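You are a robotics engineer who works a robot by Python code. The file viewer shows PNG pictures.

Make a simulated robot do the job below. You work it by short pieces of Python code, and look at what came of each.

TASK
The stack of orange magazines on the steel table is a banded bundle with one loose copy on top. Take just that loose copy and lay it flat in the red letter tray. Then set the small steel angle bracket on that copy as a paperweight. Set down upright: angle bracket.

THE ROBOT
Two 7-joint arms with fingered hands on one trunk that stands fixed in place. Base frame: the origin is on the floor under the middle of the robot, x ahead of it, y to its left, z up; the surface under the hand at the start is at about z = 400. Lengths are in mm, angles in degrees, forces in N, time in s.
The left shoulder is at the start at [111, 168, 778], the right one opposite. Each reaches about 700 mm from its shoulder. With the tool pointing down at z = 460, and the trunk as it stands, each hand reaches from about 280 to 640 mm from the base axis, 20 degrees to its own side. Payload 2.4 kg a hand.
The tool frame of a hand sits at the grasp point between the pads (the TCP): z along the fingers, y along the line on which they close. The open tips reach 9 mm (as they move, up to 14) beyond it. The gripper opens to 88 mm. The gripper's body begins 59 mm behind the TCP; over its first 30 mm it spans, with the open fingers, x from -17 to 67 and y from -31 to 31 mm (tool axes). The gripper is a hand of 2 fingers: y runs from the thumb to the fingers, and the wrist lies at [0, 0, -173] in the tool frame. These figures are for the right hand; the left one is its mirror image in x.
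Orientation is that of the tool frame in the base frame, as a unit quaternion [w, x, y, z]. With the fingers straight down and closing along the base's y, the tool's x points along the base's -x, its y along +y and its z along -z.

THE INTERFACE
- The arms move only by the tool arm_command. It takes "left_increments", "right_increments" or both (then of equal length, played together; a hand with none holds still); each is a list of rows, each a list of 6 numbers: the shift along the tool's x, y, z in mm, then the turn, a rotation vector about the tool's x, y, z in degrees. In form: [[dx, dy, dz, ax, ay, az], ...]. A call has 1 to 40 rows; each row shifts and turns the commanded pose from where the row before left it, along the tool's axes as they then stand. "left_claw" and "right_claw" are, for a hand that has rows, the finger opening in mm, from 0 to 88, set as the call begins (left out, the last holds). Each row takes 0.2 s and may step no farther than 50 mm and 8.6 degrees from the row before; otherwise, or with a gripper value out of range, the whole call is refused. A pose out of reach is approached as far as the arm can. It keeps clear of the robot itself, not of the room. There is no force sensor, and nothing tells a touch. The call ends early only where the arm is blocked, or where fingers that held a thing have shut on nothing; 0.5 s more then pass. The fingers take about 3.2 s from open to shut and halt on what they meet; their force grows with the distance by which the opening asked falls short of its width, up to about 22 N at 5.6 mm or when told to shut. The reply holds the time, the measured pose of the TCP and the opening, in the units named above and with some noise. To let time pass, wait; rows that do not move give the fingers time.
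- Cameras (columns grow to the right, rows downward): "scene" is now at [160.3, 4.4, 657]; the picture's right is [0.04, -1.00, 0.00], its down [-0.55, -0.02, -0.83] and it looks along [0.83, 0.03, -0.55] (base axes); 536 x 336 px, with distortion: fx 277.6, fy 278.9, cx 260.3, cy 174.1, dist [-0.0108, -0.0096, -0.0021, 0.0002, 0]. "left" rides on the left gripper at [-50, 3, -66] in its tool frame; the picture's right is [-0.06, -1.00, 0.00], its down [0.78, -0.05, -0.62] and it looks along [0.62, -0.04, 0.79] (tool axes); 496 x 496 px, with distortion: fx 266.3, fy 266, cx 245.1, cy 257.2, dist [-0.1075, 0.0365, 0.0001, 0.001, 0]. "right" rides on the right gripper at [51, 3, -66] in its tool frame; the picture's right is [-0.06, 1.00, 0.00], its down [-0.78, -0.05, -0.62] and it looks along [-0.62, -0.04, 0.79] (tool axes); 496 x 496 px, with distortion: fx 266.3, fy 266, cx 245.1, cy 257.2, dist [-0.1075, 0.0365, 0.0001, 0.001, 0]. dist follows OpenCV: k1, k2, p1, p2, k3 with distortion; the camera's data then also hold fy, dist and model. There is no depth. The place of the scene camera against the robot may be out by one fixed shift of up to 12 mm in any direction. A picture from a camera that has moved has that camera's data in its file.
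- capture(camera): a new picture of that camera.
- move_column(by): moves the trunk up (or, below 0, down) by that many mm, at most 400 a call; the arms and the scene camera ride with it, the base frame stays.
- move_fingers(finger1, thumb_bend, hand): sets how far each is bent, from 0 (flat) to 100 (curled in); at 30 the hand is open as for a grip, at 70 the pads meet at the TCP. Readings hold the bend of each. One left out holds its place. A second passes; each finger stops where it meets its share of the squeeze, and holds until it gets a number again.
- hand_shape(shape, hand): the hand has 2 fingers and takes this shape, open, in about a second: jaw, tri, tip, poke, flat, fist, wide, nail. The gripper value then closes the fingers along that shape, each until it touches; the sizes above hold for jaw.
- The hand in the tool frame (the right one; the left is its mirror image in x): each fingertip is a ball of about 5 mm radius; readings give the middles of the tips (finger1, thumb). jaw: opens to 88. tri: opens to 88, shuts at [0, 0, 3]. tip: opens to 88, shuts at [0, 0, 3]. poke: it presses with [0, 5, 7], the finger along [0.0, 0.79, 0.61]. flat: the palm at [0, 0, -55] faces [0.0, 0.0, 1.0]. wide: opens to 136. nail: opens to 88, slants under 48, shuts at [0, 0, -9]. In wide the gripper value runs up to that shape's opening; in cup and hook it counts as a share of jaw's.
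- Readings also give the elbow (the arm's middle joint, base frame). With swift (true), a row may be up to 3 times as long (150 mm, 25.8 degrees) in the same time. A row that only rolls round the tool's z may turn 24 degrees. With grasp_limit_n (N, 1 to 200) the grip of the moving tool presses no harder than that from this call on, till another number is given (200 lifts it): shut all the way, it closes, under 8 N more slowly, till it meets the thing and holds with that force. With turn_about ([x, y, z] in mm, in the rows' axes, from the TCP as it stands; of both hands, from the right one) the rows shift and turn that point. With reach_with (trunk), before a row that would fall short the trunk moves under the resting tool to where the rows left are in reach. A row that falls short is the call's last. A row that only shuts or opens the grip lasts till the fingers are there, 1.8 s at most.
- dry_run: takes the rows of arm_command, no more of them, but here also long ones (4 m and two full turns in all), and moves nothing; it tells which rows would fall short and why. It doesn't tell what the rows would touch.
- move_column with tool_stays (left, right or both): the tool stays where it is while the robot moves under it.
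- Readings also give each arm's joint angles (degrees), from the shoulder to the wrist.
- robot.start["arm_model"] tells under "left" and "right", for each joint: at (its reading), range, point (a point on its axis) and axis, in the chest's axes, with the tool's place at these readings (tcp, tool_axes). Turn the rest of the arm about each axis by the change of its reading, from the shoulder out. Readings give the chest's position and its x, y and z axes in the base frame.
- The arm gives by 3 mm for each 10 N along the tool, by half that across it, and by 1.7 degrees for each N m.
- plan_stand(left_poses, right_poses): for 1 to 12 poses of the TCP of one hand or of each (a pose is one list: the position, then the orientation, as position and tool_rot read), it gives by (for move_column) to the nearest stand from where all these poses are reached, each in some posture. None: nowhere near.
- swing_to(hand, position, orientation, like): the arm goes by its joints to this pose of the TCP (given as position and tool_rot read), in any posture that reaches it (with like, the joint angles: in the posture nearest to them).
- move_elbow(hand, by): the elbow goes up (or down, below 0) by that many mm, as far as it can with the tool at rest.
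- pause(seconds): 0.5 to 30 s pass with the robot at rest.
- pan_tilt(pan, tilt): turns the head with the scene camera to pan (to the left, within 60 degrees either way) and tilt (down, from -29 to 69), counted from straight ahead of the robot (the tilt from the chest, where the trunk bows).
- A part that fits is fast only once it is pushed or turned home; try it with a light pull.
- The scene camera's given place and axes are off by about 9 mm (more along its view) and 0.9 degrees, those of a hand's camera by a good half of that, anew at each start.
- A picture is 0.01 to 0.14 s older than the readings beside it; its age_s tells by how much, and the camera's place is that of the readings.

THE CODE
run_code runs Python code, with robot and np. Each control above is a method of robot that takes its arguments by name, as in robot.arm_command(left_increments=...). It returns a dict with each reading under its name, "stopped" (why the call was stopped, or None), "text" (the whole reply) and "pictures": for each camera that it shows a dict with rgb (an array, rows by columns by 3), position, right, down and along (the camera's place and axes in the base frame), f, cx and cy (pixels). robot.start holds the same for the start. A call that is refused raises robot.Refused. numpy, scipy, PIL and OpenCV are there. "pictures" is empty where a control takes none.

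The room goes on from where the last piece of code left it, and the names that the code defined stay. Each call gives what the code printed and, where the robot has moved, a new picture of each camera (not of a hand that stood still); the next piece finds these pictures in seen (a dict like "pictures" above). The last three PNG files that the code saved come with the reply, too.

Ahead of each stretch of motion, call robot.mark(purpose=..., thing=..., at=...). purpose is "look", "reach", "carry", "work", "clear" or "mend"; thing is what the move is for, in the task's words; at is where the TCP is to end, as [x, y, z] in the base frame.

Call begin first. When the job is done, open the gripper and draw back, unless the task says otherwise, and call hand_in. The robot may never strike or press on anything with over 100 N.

Request:
begin()

```text
The code runs in /workdir/runs/start0.
time: 0.0
left_position: [411.5, 199.2, 759.4]
left_tool_rot: [-0.001, 0.0, 1.0, 0.0]
left_gripper_width: 88.1
left_shape: jaw
left_bend: [30.0, 30.0]
left_fingertips: [[-0.1, 49.1, 2.6], [-0.1, -50.0, 3.6]]
left_joint angles: [122.8, 56.6, -68.8, 112.0, 108.3, -115.2, 150.7]
left_elbow: [277.8, 379.1, 820.9]
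right_position: [391.7, -126.9, 743.2]
right_tool_rot: [-0.001, 0.0, 1.0, -0.001]
right_gripper_width: 88.1
right_shape: jaw
right_bend: [30.0, 30.0]
right_fingertips: [[0.3, 48.6, 3.7], [0.2, -48.9, 2.5]]
right_joint angles: [115.5, 44.7, -61.9, 118.8, 108.4, -115.2, -11.1]
right_elbow: [317.6, -339.9, 804.8]
trunk travel left (down, up): [-13.0, 836.0]
chest position: [95.4, 0.9, 784.7]
chest axes: [[0.9278, -0.0001, -0.3732], [0.0, 1.0, -0.0003], [0.3732, 0.0003, 0.9278]]
head pan, tilt: [2.2, 33.3]
at 0 s; pictures: scene, right, left
```

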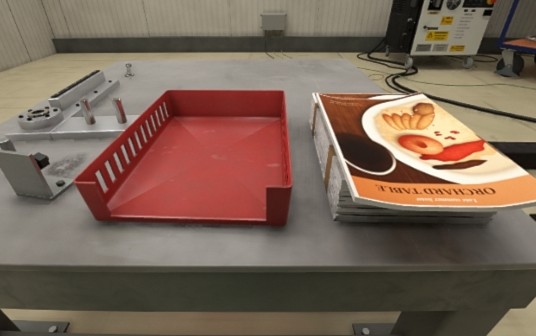

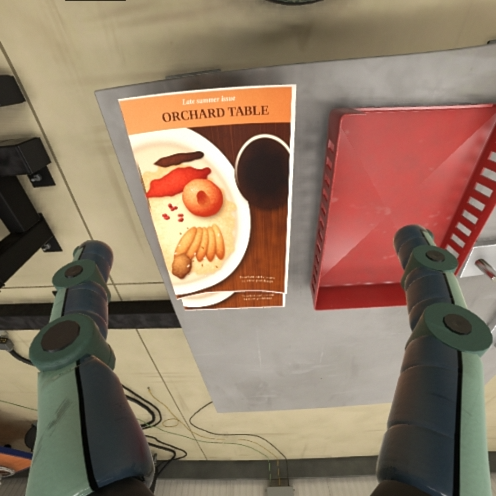

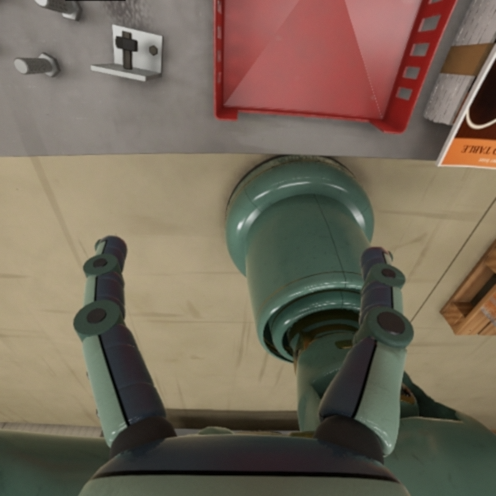

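```python
import pprint, cv2
from PIL import Image
s=robot.start
for k,v in s.items():
    if k not in('pictures','text'): print(k, v)
for c,p in s['pictures'].items():
    print(c,{k:v for k,v in p.items() if k!='rgb'})
    im=Image.fromarray(p['rgb']); im.resize((im.width*3,im.height*3),Image.LANCZOS).save(c+'0.png')
```

```text
stopped None
time 0.0
left_position [411.5, 199.2, 759.4]
left_tool_rot [-0.001, 0.0, 1.0, 0.0]
left_gripper_width 88.1
left_shape jaw
left_bend [30.0, 30.0]
left_fingertips [[-0.1, 49.1, 2.6], [-0.1, -50.0, 3.6]]
left_joint angles [122.8, 56.6, -68.8, 112.0, 108.3, -115.2, 150.7]
left_elbow [277.8, 379.1, 820.9]
right_position [391.7, -126.9, 743.2]
right_tool_rot [-0.001, 0.0, 1.0, -0.001]
right_gripper_width 88.1
right_shape jaw
right_bend [30.0, 30.0]
right_fingertips [[0.3, 48.6, 3.7], [0.2, -48.9, 2.5]]
right_joint angles [115.5, 44.7, -61.9, 118.8, 108.4, -115.2, -11.1]
right_elbow [317.6, -339.9, 804.8]
trunk travel left (down, up) [-13.0, 836.0]
chest position [95.4, 0.9, 784.7]
chest axes [[0.9278, -0.0001, -0.3732], [0.0, 1.0, -0.0003], [0.3732, 0.0003, 0.9278]]
head pan, tilt [2.2, 33.3]
arm_model {'left': {'at': [122.76, 56.62, -68.83, 112.0, 108.32, -115.24, 150.66], 'range': [[-66.0, 170.0], [-23.0, 147.0], [-147.0, 147.0], [2.0, 144.0], [-164.0, 164.0], [-115.0, 115.0], [-172.0, 172.0]], 'point': [[16.1, 103.5, -0.6], [16.1, 167.6, -0.6], [53.5, 235.3, 23.8], [153.3, 379.3, 100.6], [189.7, 332.3, 160.6], [232.1, 198.4, 255.9], [252.8, 198.4, 205.0]], 'axis': [[0.0001, -1.0, -0.0003], [-0.5452, -0.0003, 0.8383], [-0.4612, -0.835, -0.3002], [0.7612, -0.1984, -0.6174], [-0.25, 0.7887, -0.5617], [-0.8073, -0.49, -0.3287], [-0.3769, -0.0005, 0.9263]], 'slides': [False, False, False, False, False, False, False], 'tcp': [297.3, 198.5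, 95.6], 'tool_axes': [[-0.9263, -0.0001, -0.3769], [-0.0002, 1.0, 0.0005], [0.3769, 0.0005, -0.9263]]}, 'right': {'at': [115.47, 44.66, -61.86, 118.83, 108.37, -115.18, -11.07], 'range': [[-66.0, 170.0], [-23.0, 147.0], [-147.0, 147.0], [2.0, 144.0], [-164.0, 164.0], [-115.0, 115.0], [-172.0, 172.0]], 'point': [[16.1, -103.9, -0.6], [16.1, -168.0, -0.6], [68.1, -225.1, 24.4], [199.0, -340.9, 102.0], [219.2, -278.6, 155.3], [219.2, -127.8, 233.2], [240.0, -127.8, 182.3]], 'axis': [[0.0001, -1.0, -0.0003], [0.4346, 0.0003, -0.9006], [0.6406, -0.703, 0.3089], [-0.6818, -0.3357, 0.65], [0.0005, 0.8883, 0.4592], [0.9092, -0.1916, 0.3697], [0.3767, -0.0003, -0.9263]], 'slides': [False, False, False, False, False, False, False], 'tcp': [284.4, -127.8, 72.9], 'tool_axes': [[-0.9263, -0.0004, -0.3767], [-0.0002, 1.0, -0.0004], [0.3767, -0.0003, -0.9263]]}}
scene {'position': array([160.3,   4.4, 657. ]), 'right': array([ 3.790e-02, -9.993e-01,  1.000e-04]), 'down': array([-0.5522, -0.021 , -0.8335]), 'along': array([ 0.8329,  0.0316, -0.5526]), 'f': 277.6, 'cx': 260.3, 'cy': 174.1, 'fy': 278.9, 'dist': array([-0.0108, -0.0096, -0.0021,  0.0002,  0.    ]), 'model': 'radial', 'age_s': 0.078}
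right {'position': array([ 340. , -124.4,  810.9]), 'right': array([ 6.220e-02,  9.981e-01, -7.000e-04]), 'down': array([ 0.785 , -0.0486,  0.6176]), 'along': array([ 0.6164, -0.039 , -0.7865]), 'f': 266.3, 'cx': 245.1, 'cy': 257.2, 'fy': 266.0, 'dist': array([-1.075e-01,  3.650e-02,  1.000e-04,  1.000e-03,  0.000e+00]), 'model': 'radial', 'age_s': 0.087}
left {'position': array([462.3, 200.9, 825.2]), 'right': array([ 6.130e-02, -9.981e-01,  6.000e-04]), 'down': array([-0.7832, -0.0478,  0.6199]), 'along': array([-0.6187, -0.0385, -0.7847]), 'f': 266.3, 'cx': 245.1, 'cy': 257.2, 'fy': 266.0, 'dist': array([-1.075e-01,  3.650e-02,  1.000e-04,  1.000e-03,  0.000e+00]), 'model': 'radial', 'age_s': 0.093}
at 0 s; pictures: scene0.png, right0.png, left0.png
```

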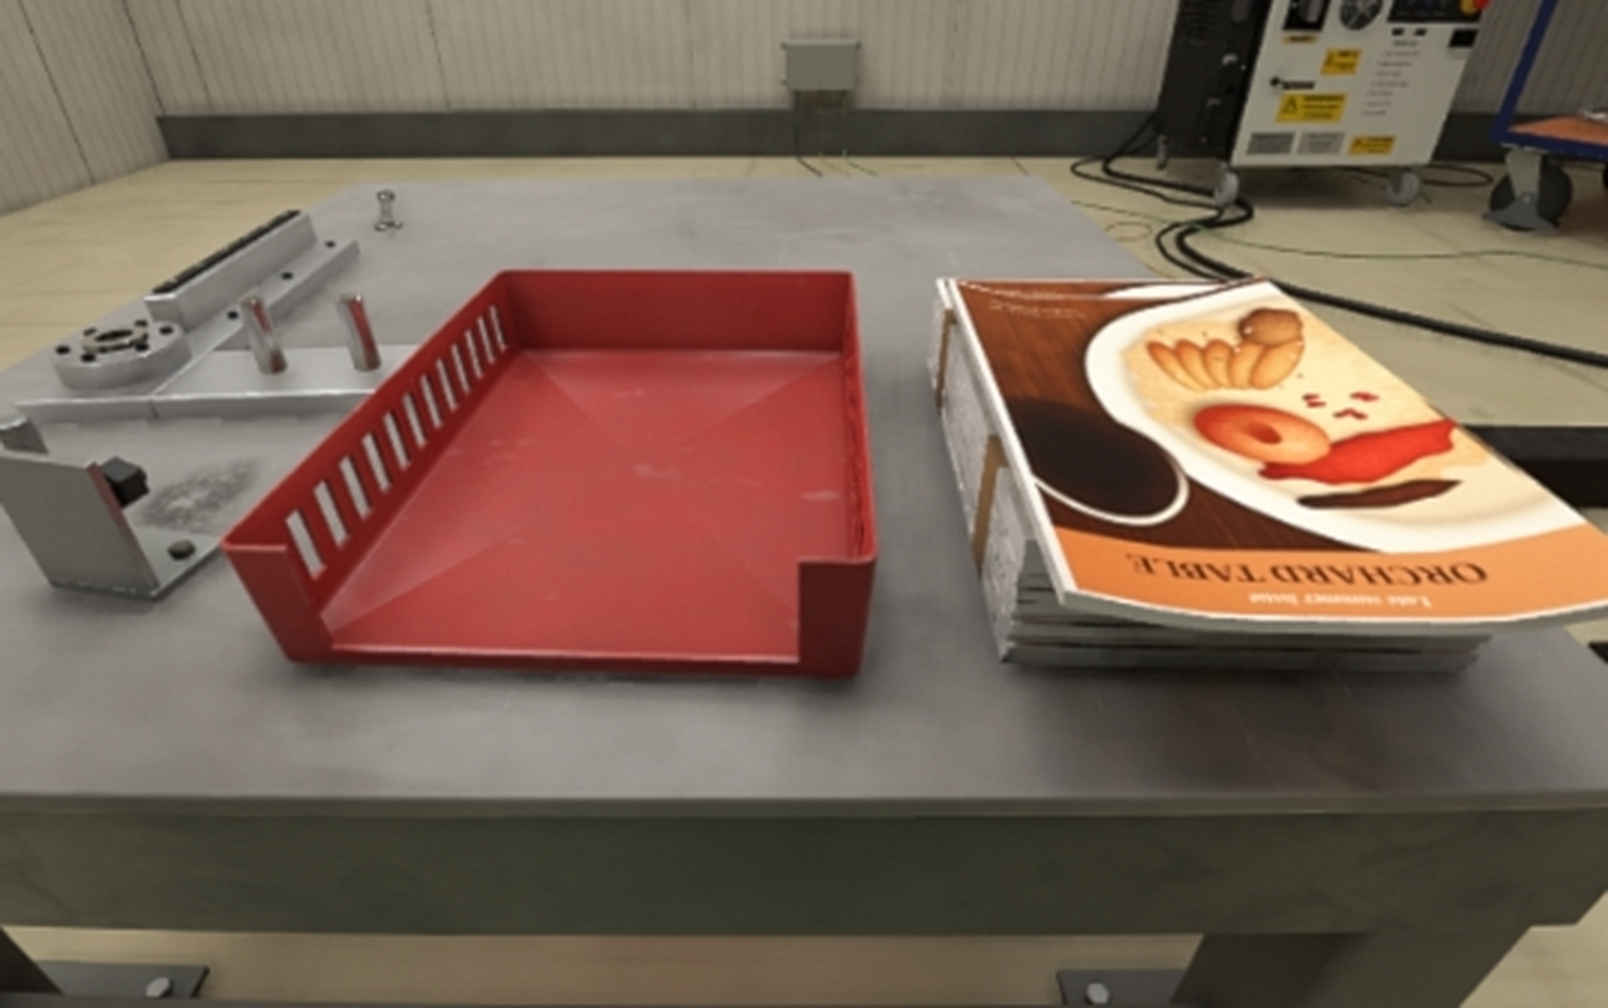

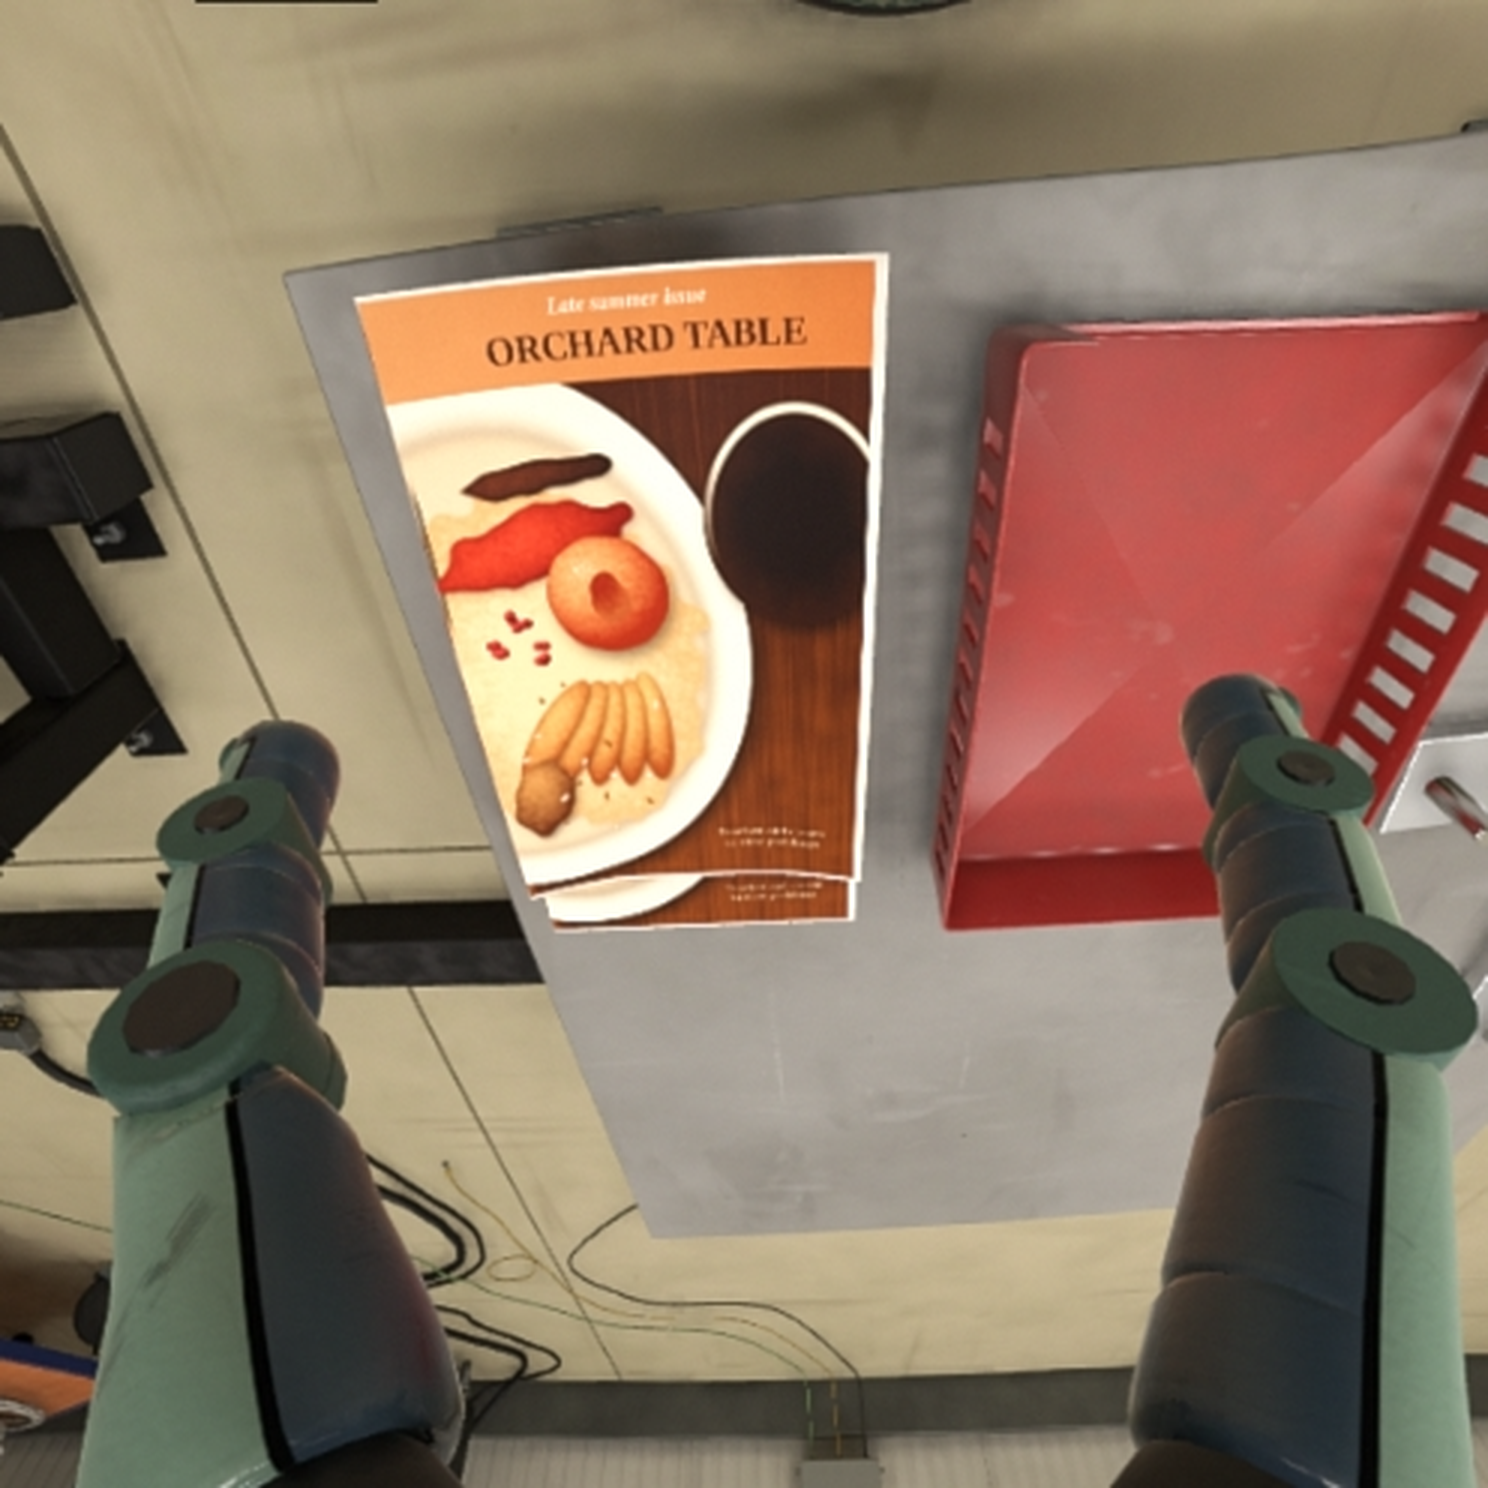

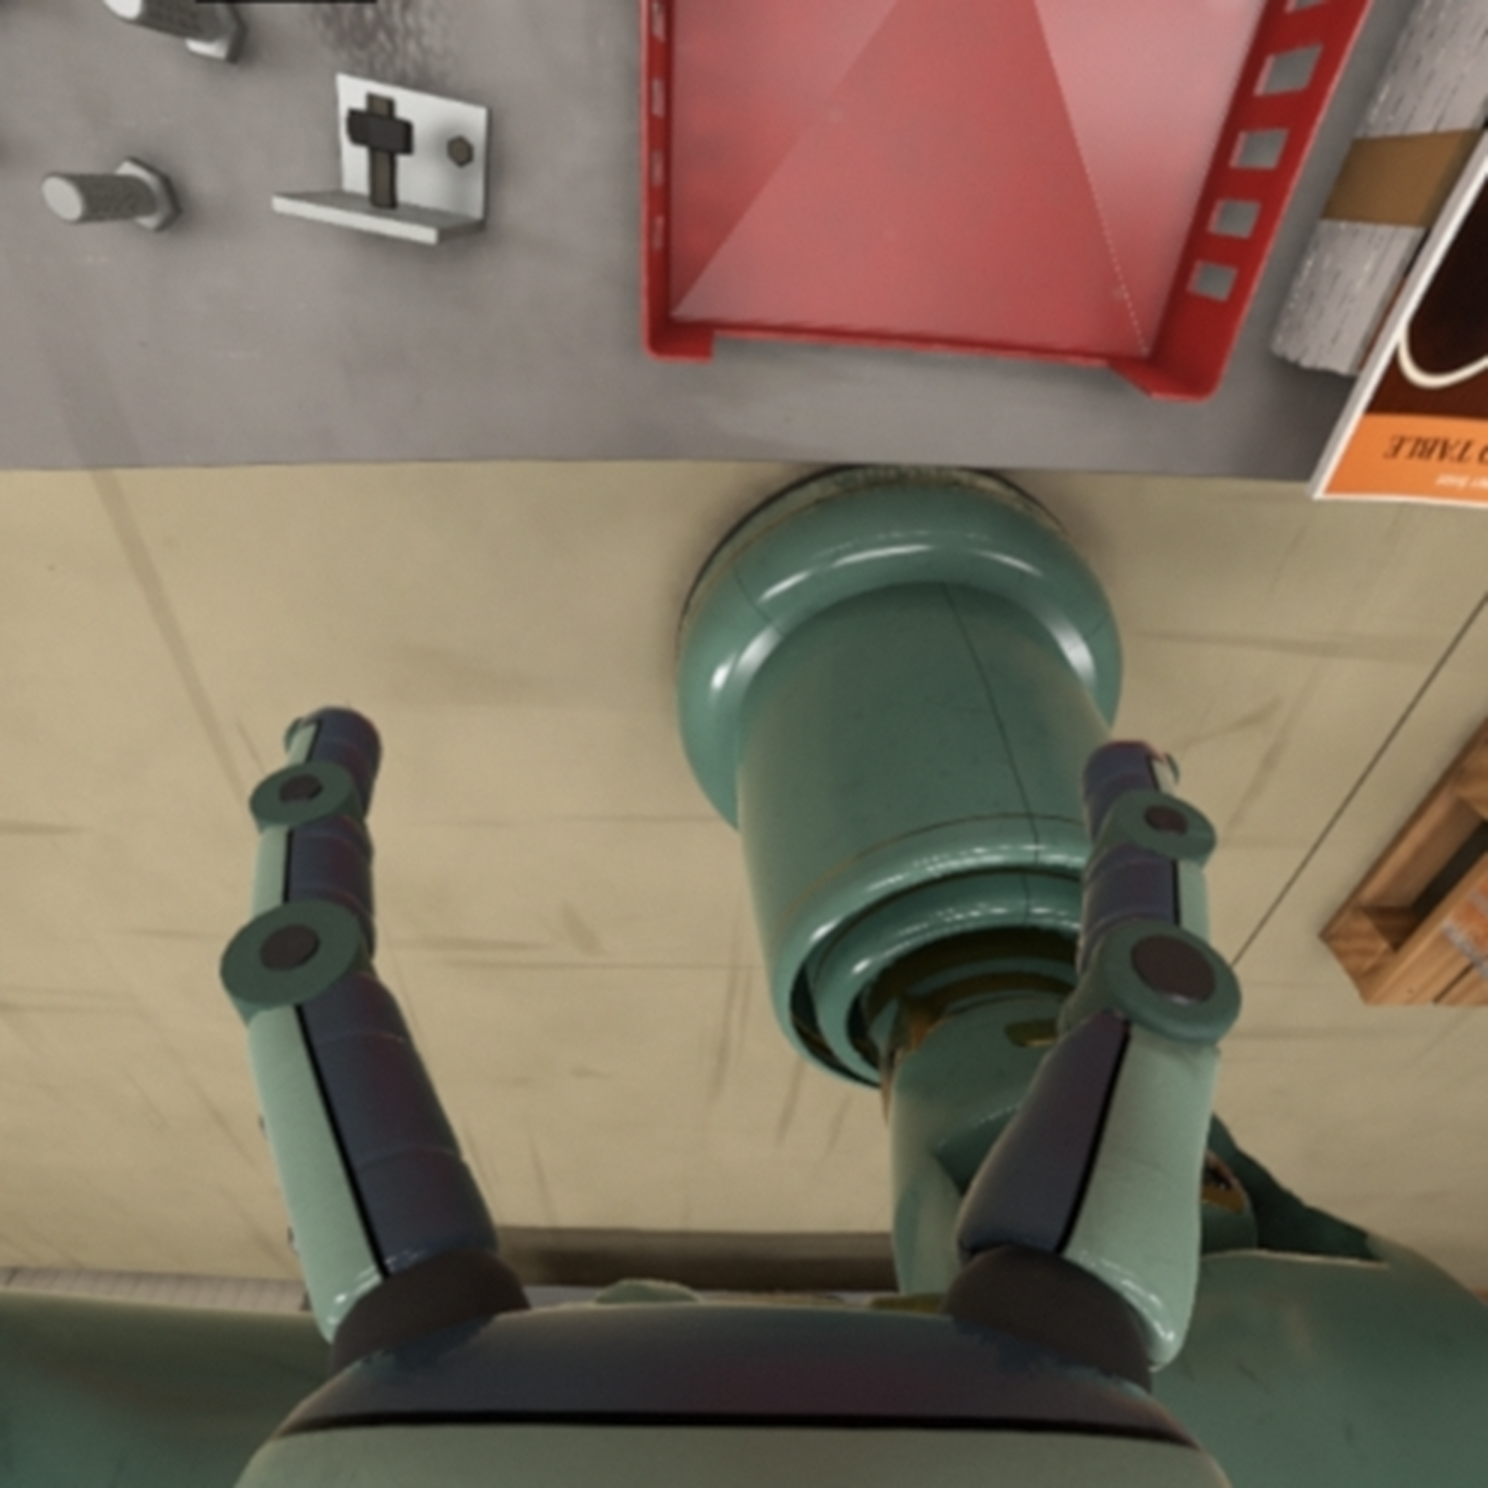

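```python
from scipy.spatial.transform import Rotation as Rot
def K(p): return np.array([[p['f'],0,p['cx']],[0,p.get('fy',p['f']),p['cy']],[0,0,1]])
def ray(p,u,v):
    n=cv2.undistortPointsIter(np.array([[[u,v]]],float),K(p),np.array(p['dist'],float),None,None,(3,100,1e-9))[0,0]
    d=n[0]*np.array(p['right'])+n[1]*np.array(p['down'])+np.array(p['along'])
    return np.array(p['position'],float), d/np.linalg.norm(d)
def onz(p,u,v,z):
    o,d=ray(p,u,v); return o+d*(z-o[2])/d[2]
def proj(p,X):
    X=np.atleast_2d(np.array(X,float))-p['position']
    c=np.stack([X@p['right'],X@p['down'],X@p['along']],1)
    return cv2.projectPoints(c,np.zeros(3),np.zeros(3),K(p),np.array(p['dist'],float))[0][:,0]
def tri(*obs):
    A=np.zeros((3,3));b=np.zeros(3);R=[]
    for p,u,v in obs:
        o,d=ray(p,u,v);M=np.eye(3)-np.outer(d,d);A+=M;b+=M@o;R.append((o,M))
    X=np.linalg.solve(A,b)
    return X.round(1),[round(float(np.linalg.norm(M@(X-o))),1) for o,M in R]
def crop(p,x0,y0,x1,y1,name,sc=8,grid=10):
    im=Image.fromarray(p['rgb']).crop((x0,y0,x1,y1)).resize(((x1-x0)*sc,(y1-y0)*sc),Image.BICUBIC)
    a=np.array(im).copy()
    if grid:
        for x in range((x0//grid+1)*grid,x1,grid):
            X=int((x-x0+.5)*sc); cv2.line(a,(X,0),(X,8),(0,255,255),1); cv2.putText(a,str(x),(X-12,20),0,.4,(0,255,255),1)
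            for y in range((y0//grid+1)*grid,y1,grid):
                cv2.circle(a,(X,int((y-y0+.5)*sc)),1,(0,255,255),-1)
        for y in range((y0//grid+1)*grid,y1,grid):
            Y=int((y-y0+.5)*sc); cv2.line(a,(0,Y),(8,Y),(0,255,255),1); cv2.putText(a,str(y),(10,Y+4),0,.4,(0,255,255),1)
    Image.fromarray(a).save(name)
S0,R0,L0=[s['pictures'][c] for c in('scene','right','left')]
t=lambda x:(x+.5)/3-.5
def o(p,x,y): return (p,t(x),t(y))
print('copy near-left corner',tri(o(S0,1062,594),o(R0,888,254),o(L0,1314,495)))
print('copy far-left',tri(o(S0,949,280),o(R0,861,880)))
print('copy far-right',tri(o(S0,1263,278),o(R0,531,897)))
print('tray far right top',tri(o(S0,851,272),o(R0,946,929)))
print('tray near right top',tri(o(S0,873,560),o(R0,1028,343),o(L0,1213,397)))
print('tray near left top',tri(o(S0,224,547),o(L0,648,357)))
print('tray near left lip top',tri(o(S0,285,547),o(L0,712,358)))
print('tray near right lip top',tri(o(S0,801,561),o(L0,1154,397)))
print('tray near right lip bot',tri(o(S0,799,660),o(L0,1110,364)))
print('table far right',tri(o(S0,1044,178),o(R0,653,1238)))
print('bracket top right',tri(o(S0,92,465),o(L0,437,240)))
print('bracket bolt',tri(o(S0,181,548),o(L0,460,151)))
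print('bracket bottom right',tri(o(S0,157,598),o(L0,484,228)))
print('bundle bottom near-left',tri(o(S0,1002,660),o(L0,1273,350)))
for z in(400,):
  print(onz(S0,t(0),t(797),z),onz(S0,t(1600),t(795),z),onz(R0,t(286),t(274),z),onz(R0,t(1400),t(140),z),onz(L0,t(10),t(470),z),onz(L0,t(1300),t(478),z))
crop(S0,300,80,536,240,'a.png',6)
crop(S0,0,110,120,220,'b.png',10)
crop(L0,70,10,180,100,'c.png',10)
```

```text
copy near-left corner (array([367.3, -71.2, 488.1]), [7.7, 2.7, 8.4])
copy far-left (array([661.1, -76.4, 502.1]), [0.7, 0.7])
copy far-right (array([ 659.2, -260.4,  506.3]), [1.1, 1.1])
tray far right top (array([723. , -20.1, 487.6]), [0.9, 0.9])
tray near right top (array([401.3, -13.9, 475.6]), [7.7, 2.7, 7.8])
tray near left top (array([402.2, 227.6, 479.1]), [5.7, 5.7])
tray near left lip top (array([402.5, 202.8, 479.6]), [4.7, 4.7])
tray near right lip top (array([400.7,  13.3, 477. ]), [7.6, 7.6])
tray near right lip bot (array([404.2,  13.7, 425.9]), [7.7, 7.7])
table far right (array([1325. , -289.3,  433.1]), [4.9, 4.9])
bracket top right (array([441.3, 303.6, 490.8]), [5.4, 5.4])
bracket bolt (array([469. , 309.1, 429.2]), [5.7, 5.7])
bracket bottom right (array([441.1, 304.8, 421.3]), [5.1, 5.1])
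bundle bottom near-left (array([416. , -69.7, 417.2]), [8.1, 8.1])
[348.41664968 308.15168933 400.        ] [ 372.06572781 -298.9911537   400.        ] [ 358.69033721 -333.08934675  400.        ] [339.28896487 156.144522   400.        ] [316.26171269 595.68854778 400.        ] [ 352.0080105  -116.08711208  400.        ]
at 0 s; pictures: a.png, b.png, c.png
```

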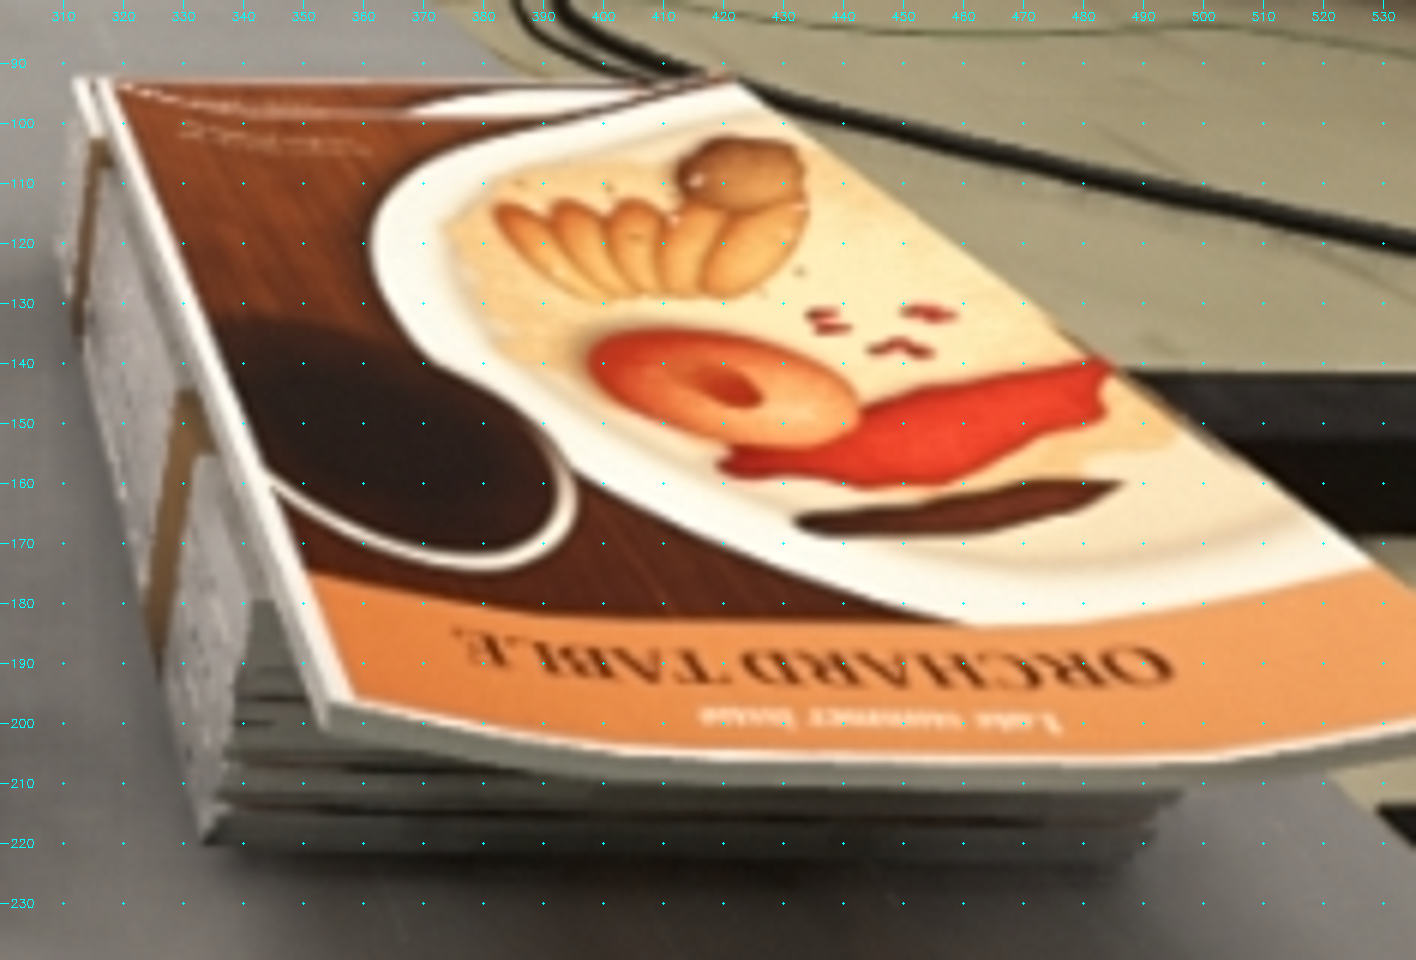

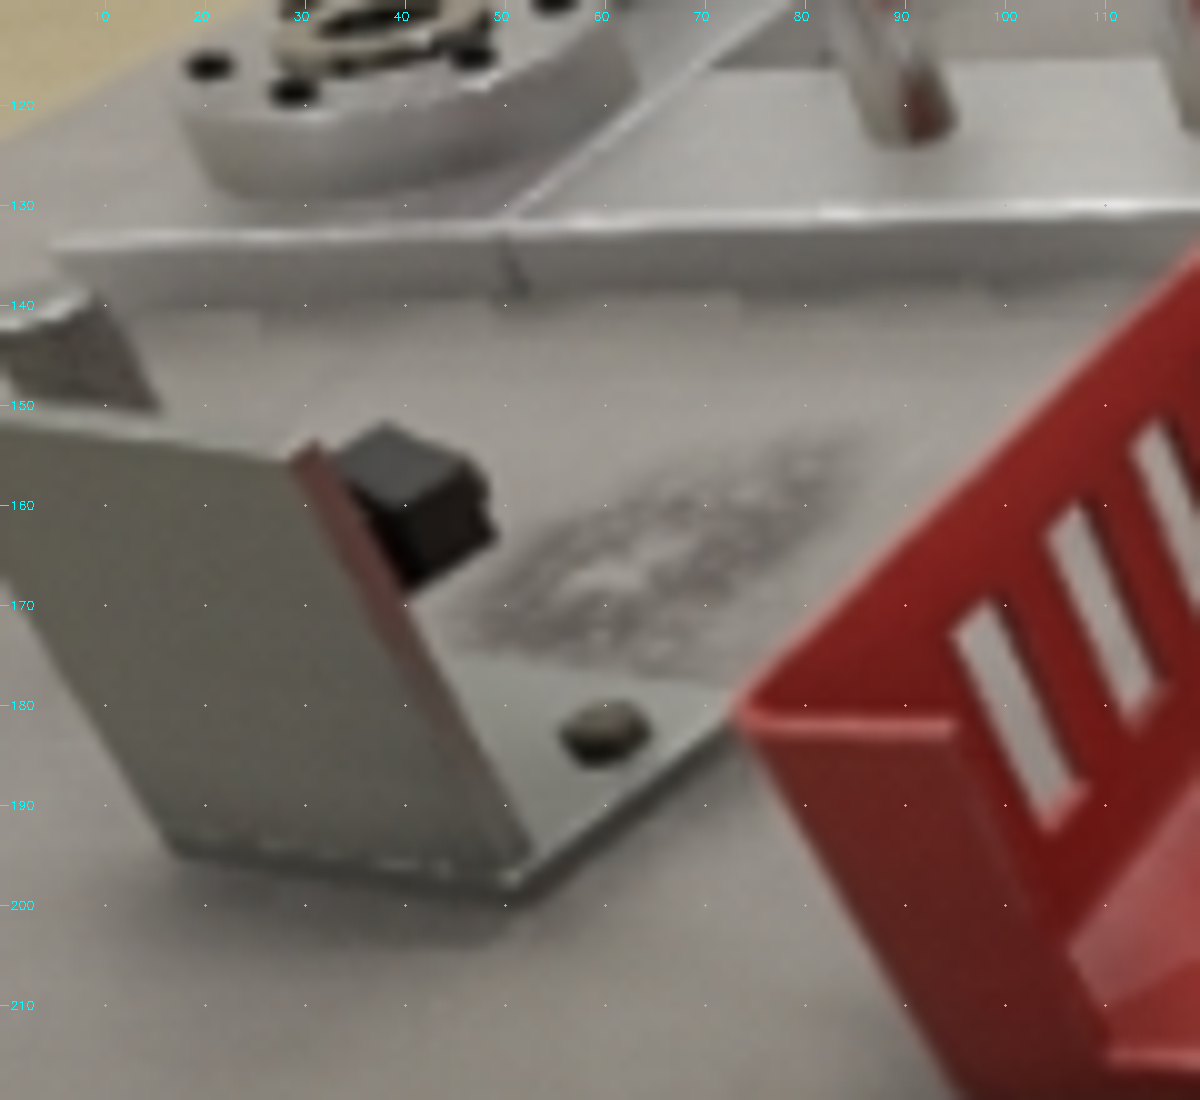

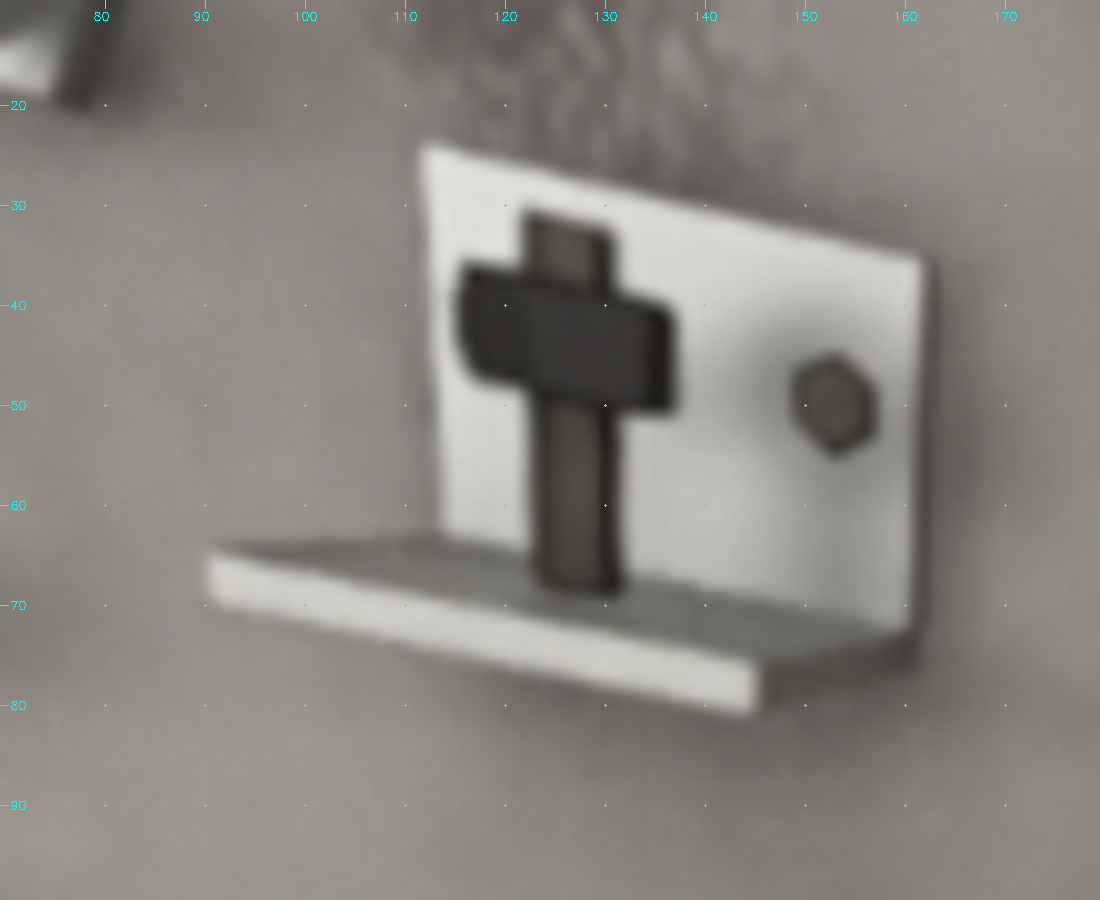

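```python
def cap(c,n=4):
    ps=[robot.capture(camera=c)['pictures'][c] for i in range(n)]
    p=dict(ps[-1]); p['rgb']=np.mean([q['rgb'] for q in ps],0).round().astype(np.uint8)
    for k in('position','right','down','along'): p[k]=np.mean([q[k] for q in ps],0)
    return p
S0,R0,L0=cap('scene',6),cap('right',6),cap('left',6)
for p in (S0,R0,L0): print(p['position'],p['along'],p['right'])
crop(R0,85,60,365,190,'a.png',5)
crop(R0,150,220,496,330,'b.png',4)
crop(L0,340,0,496,180,'c.png',7)
```

```text
[160.3   4.4 657. ] [ 0.8329  0.0316 -0.5526] [ 3.790e-02 -9.993e-01  1.000e-04]
[ 340.  -124.4  810.9] [ 0.6164 -0.039  -0.7865] [ 6.220e-02  9.981e-01 -7.000e-04]
[462.3 200.9 825.2] [-0.6187 -0.0385 -0.7847] [ 6.130e-02 -9.981e-01  6.000e-04]
at 0 s; pictures: a.png, b.png, c.png
```

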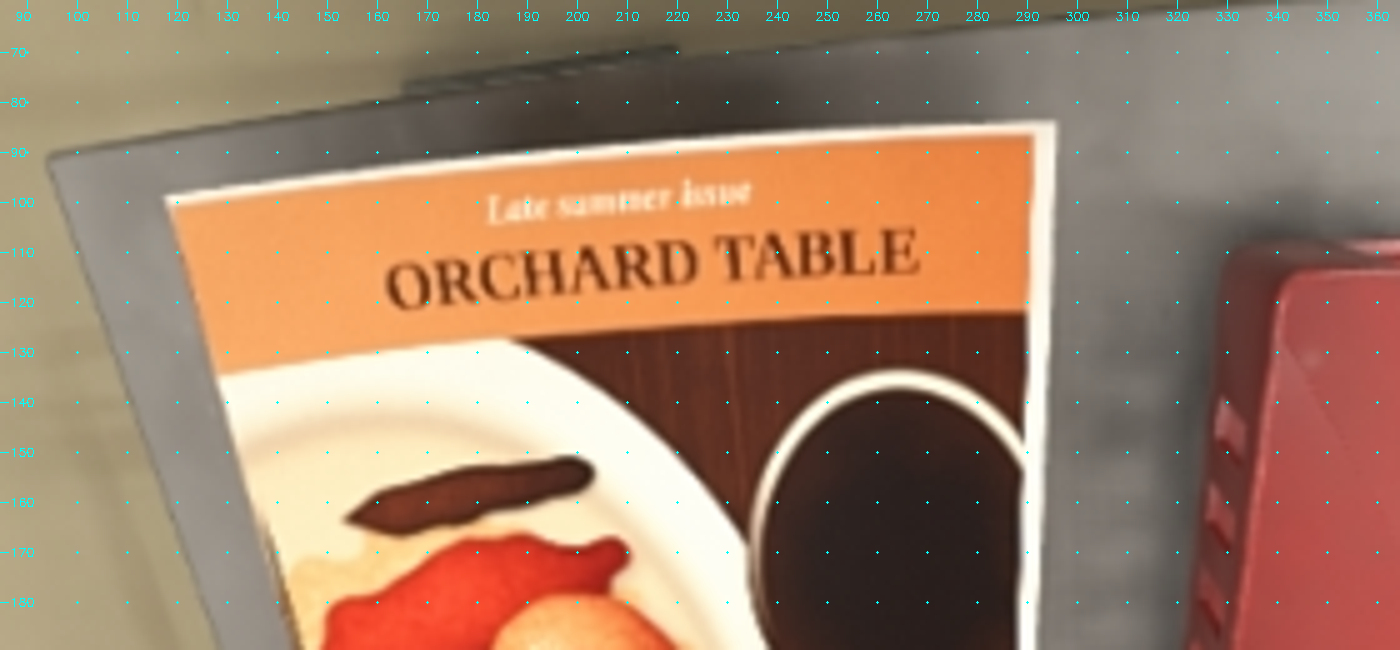

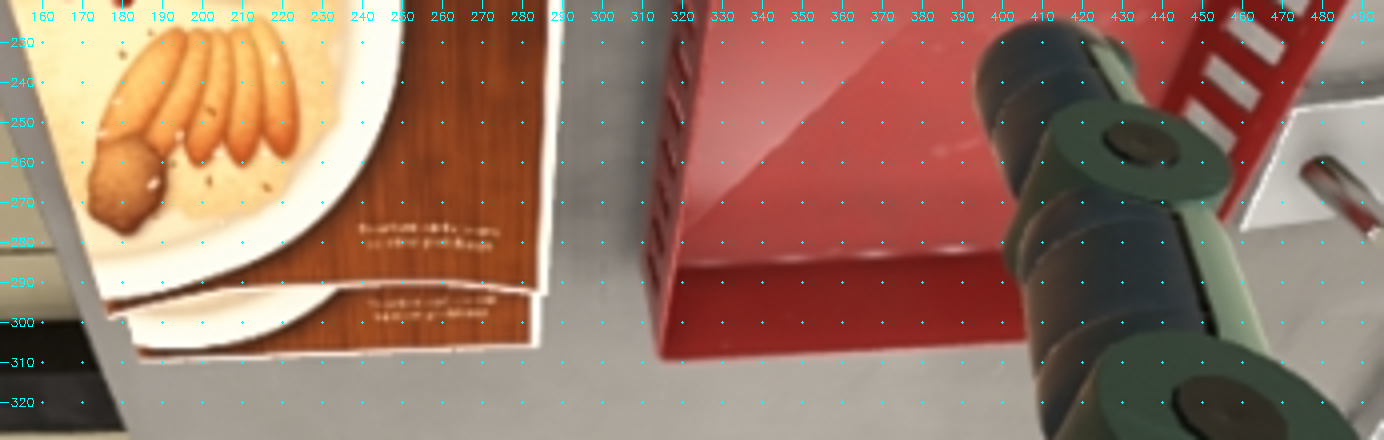

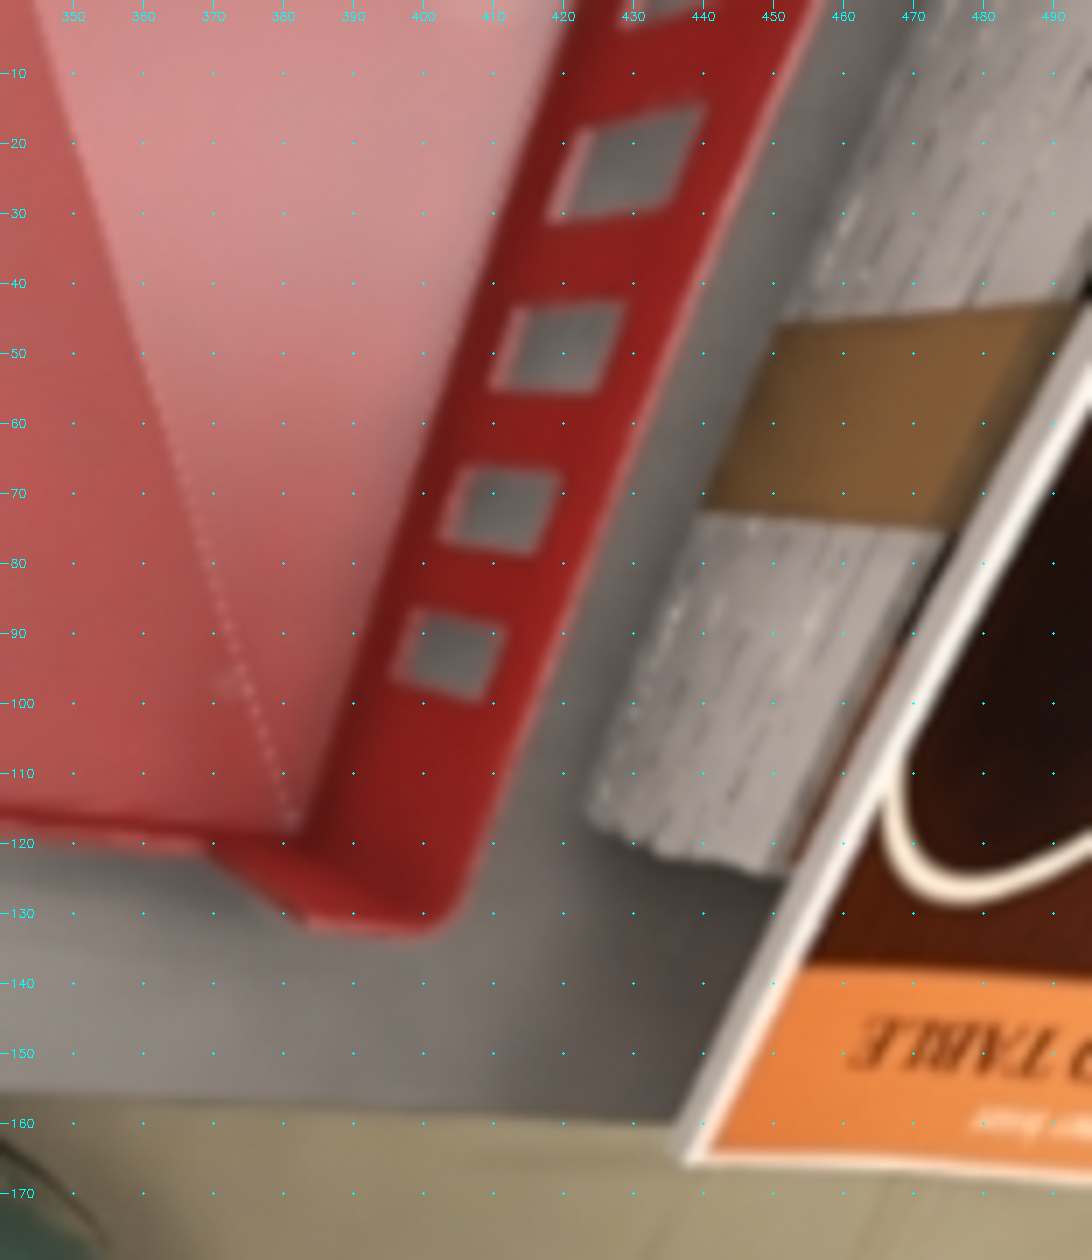

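```python
crop(S0,65,80,185,235,'a.png',8)
crop(S0,240,80,370,235,'b.png',8)
crop(L0,200,0,300,170,'c.png',7)
```

```text
at 0 s; pictures: a.png, b.png, c.png
```

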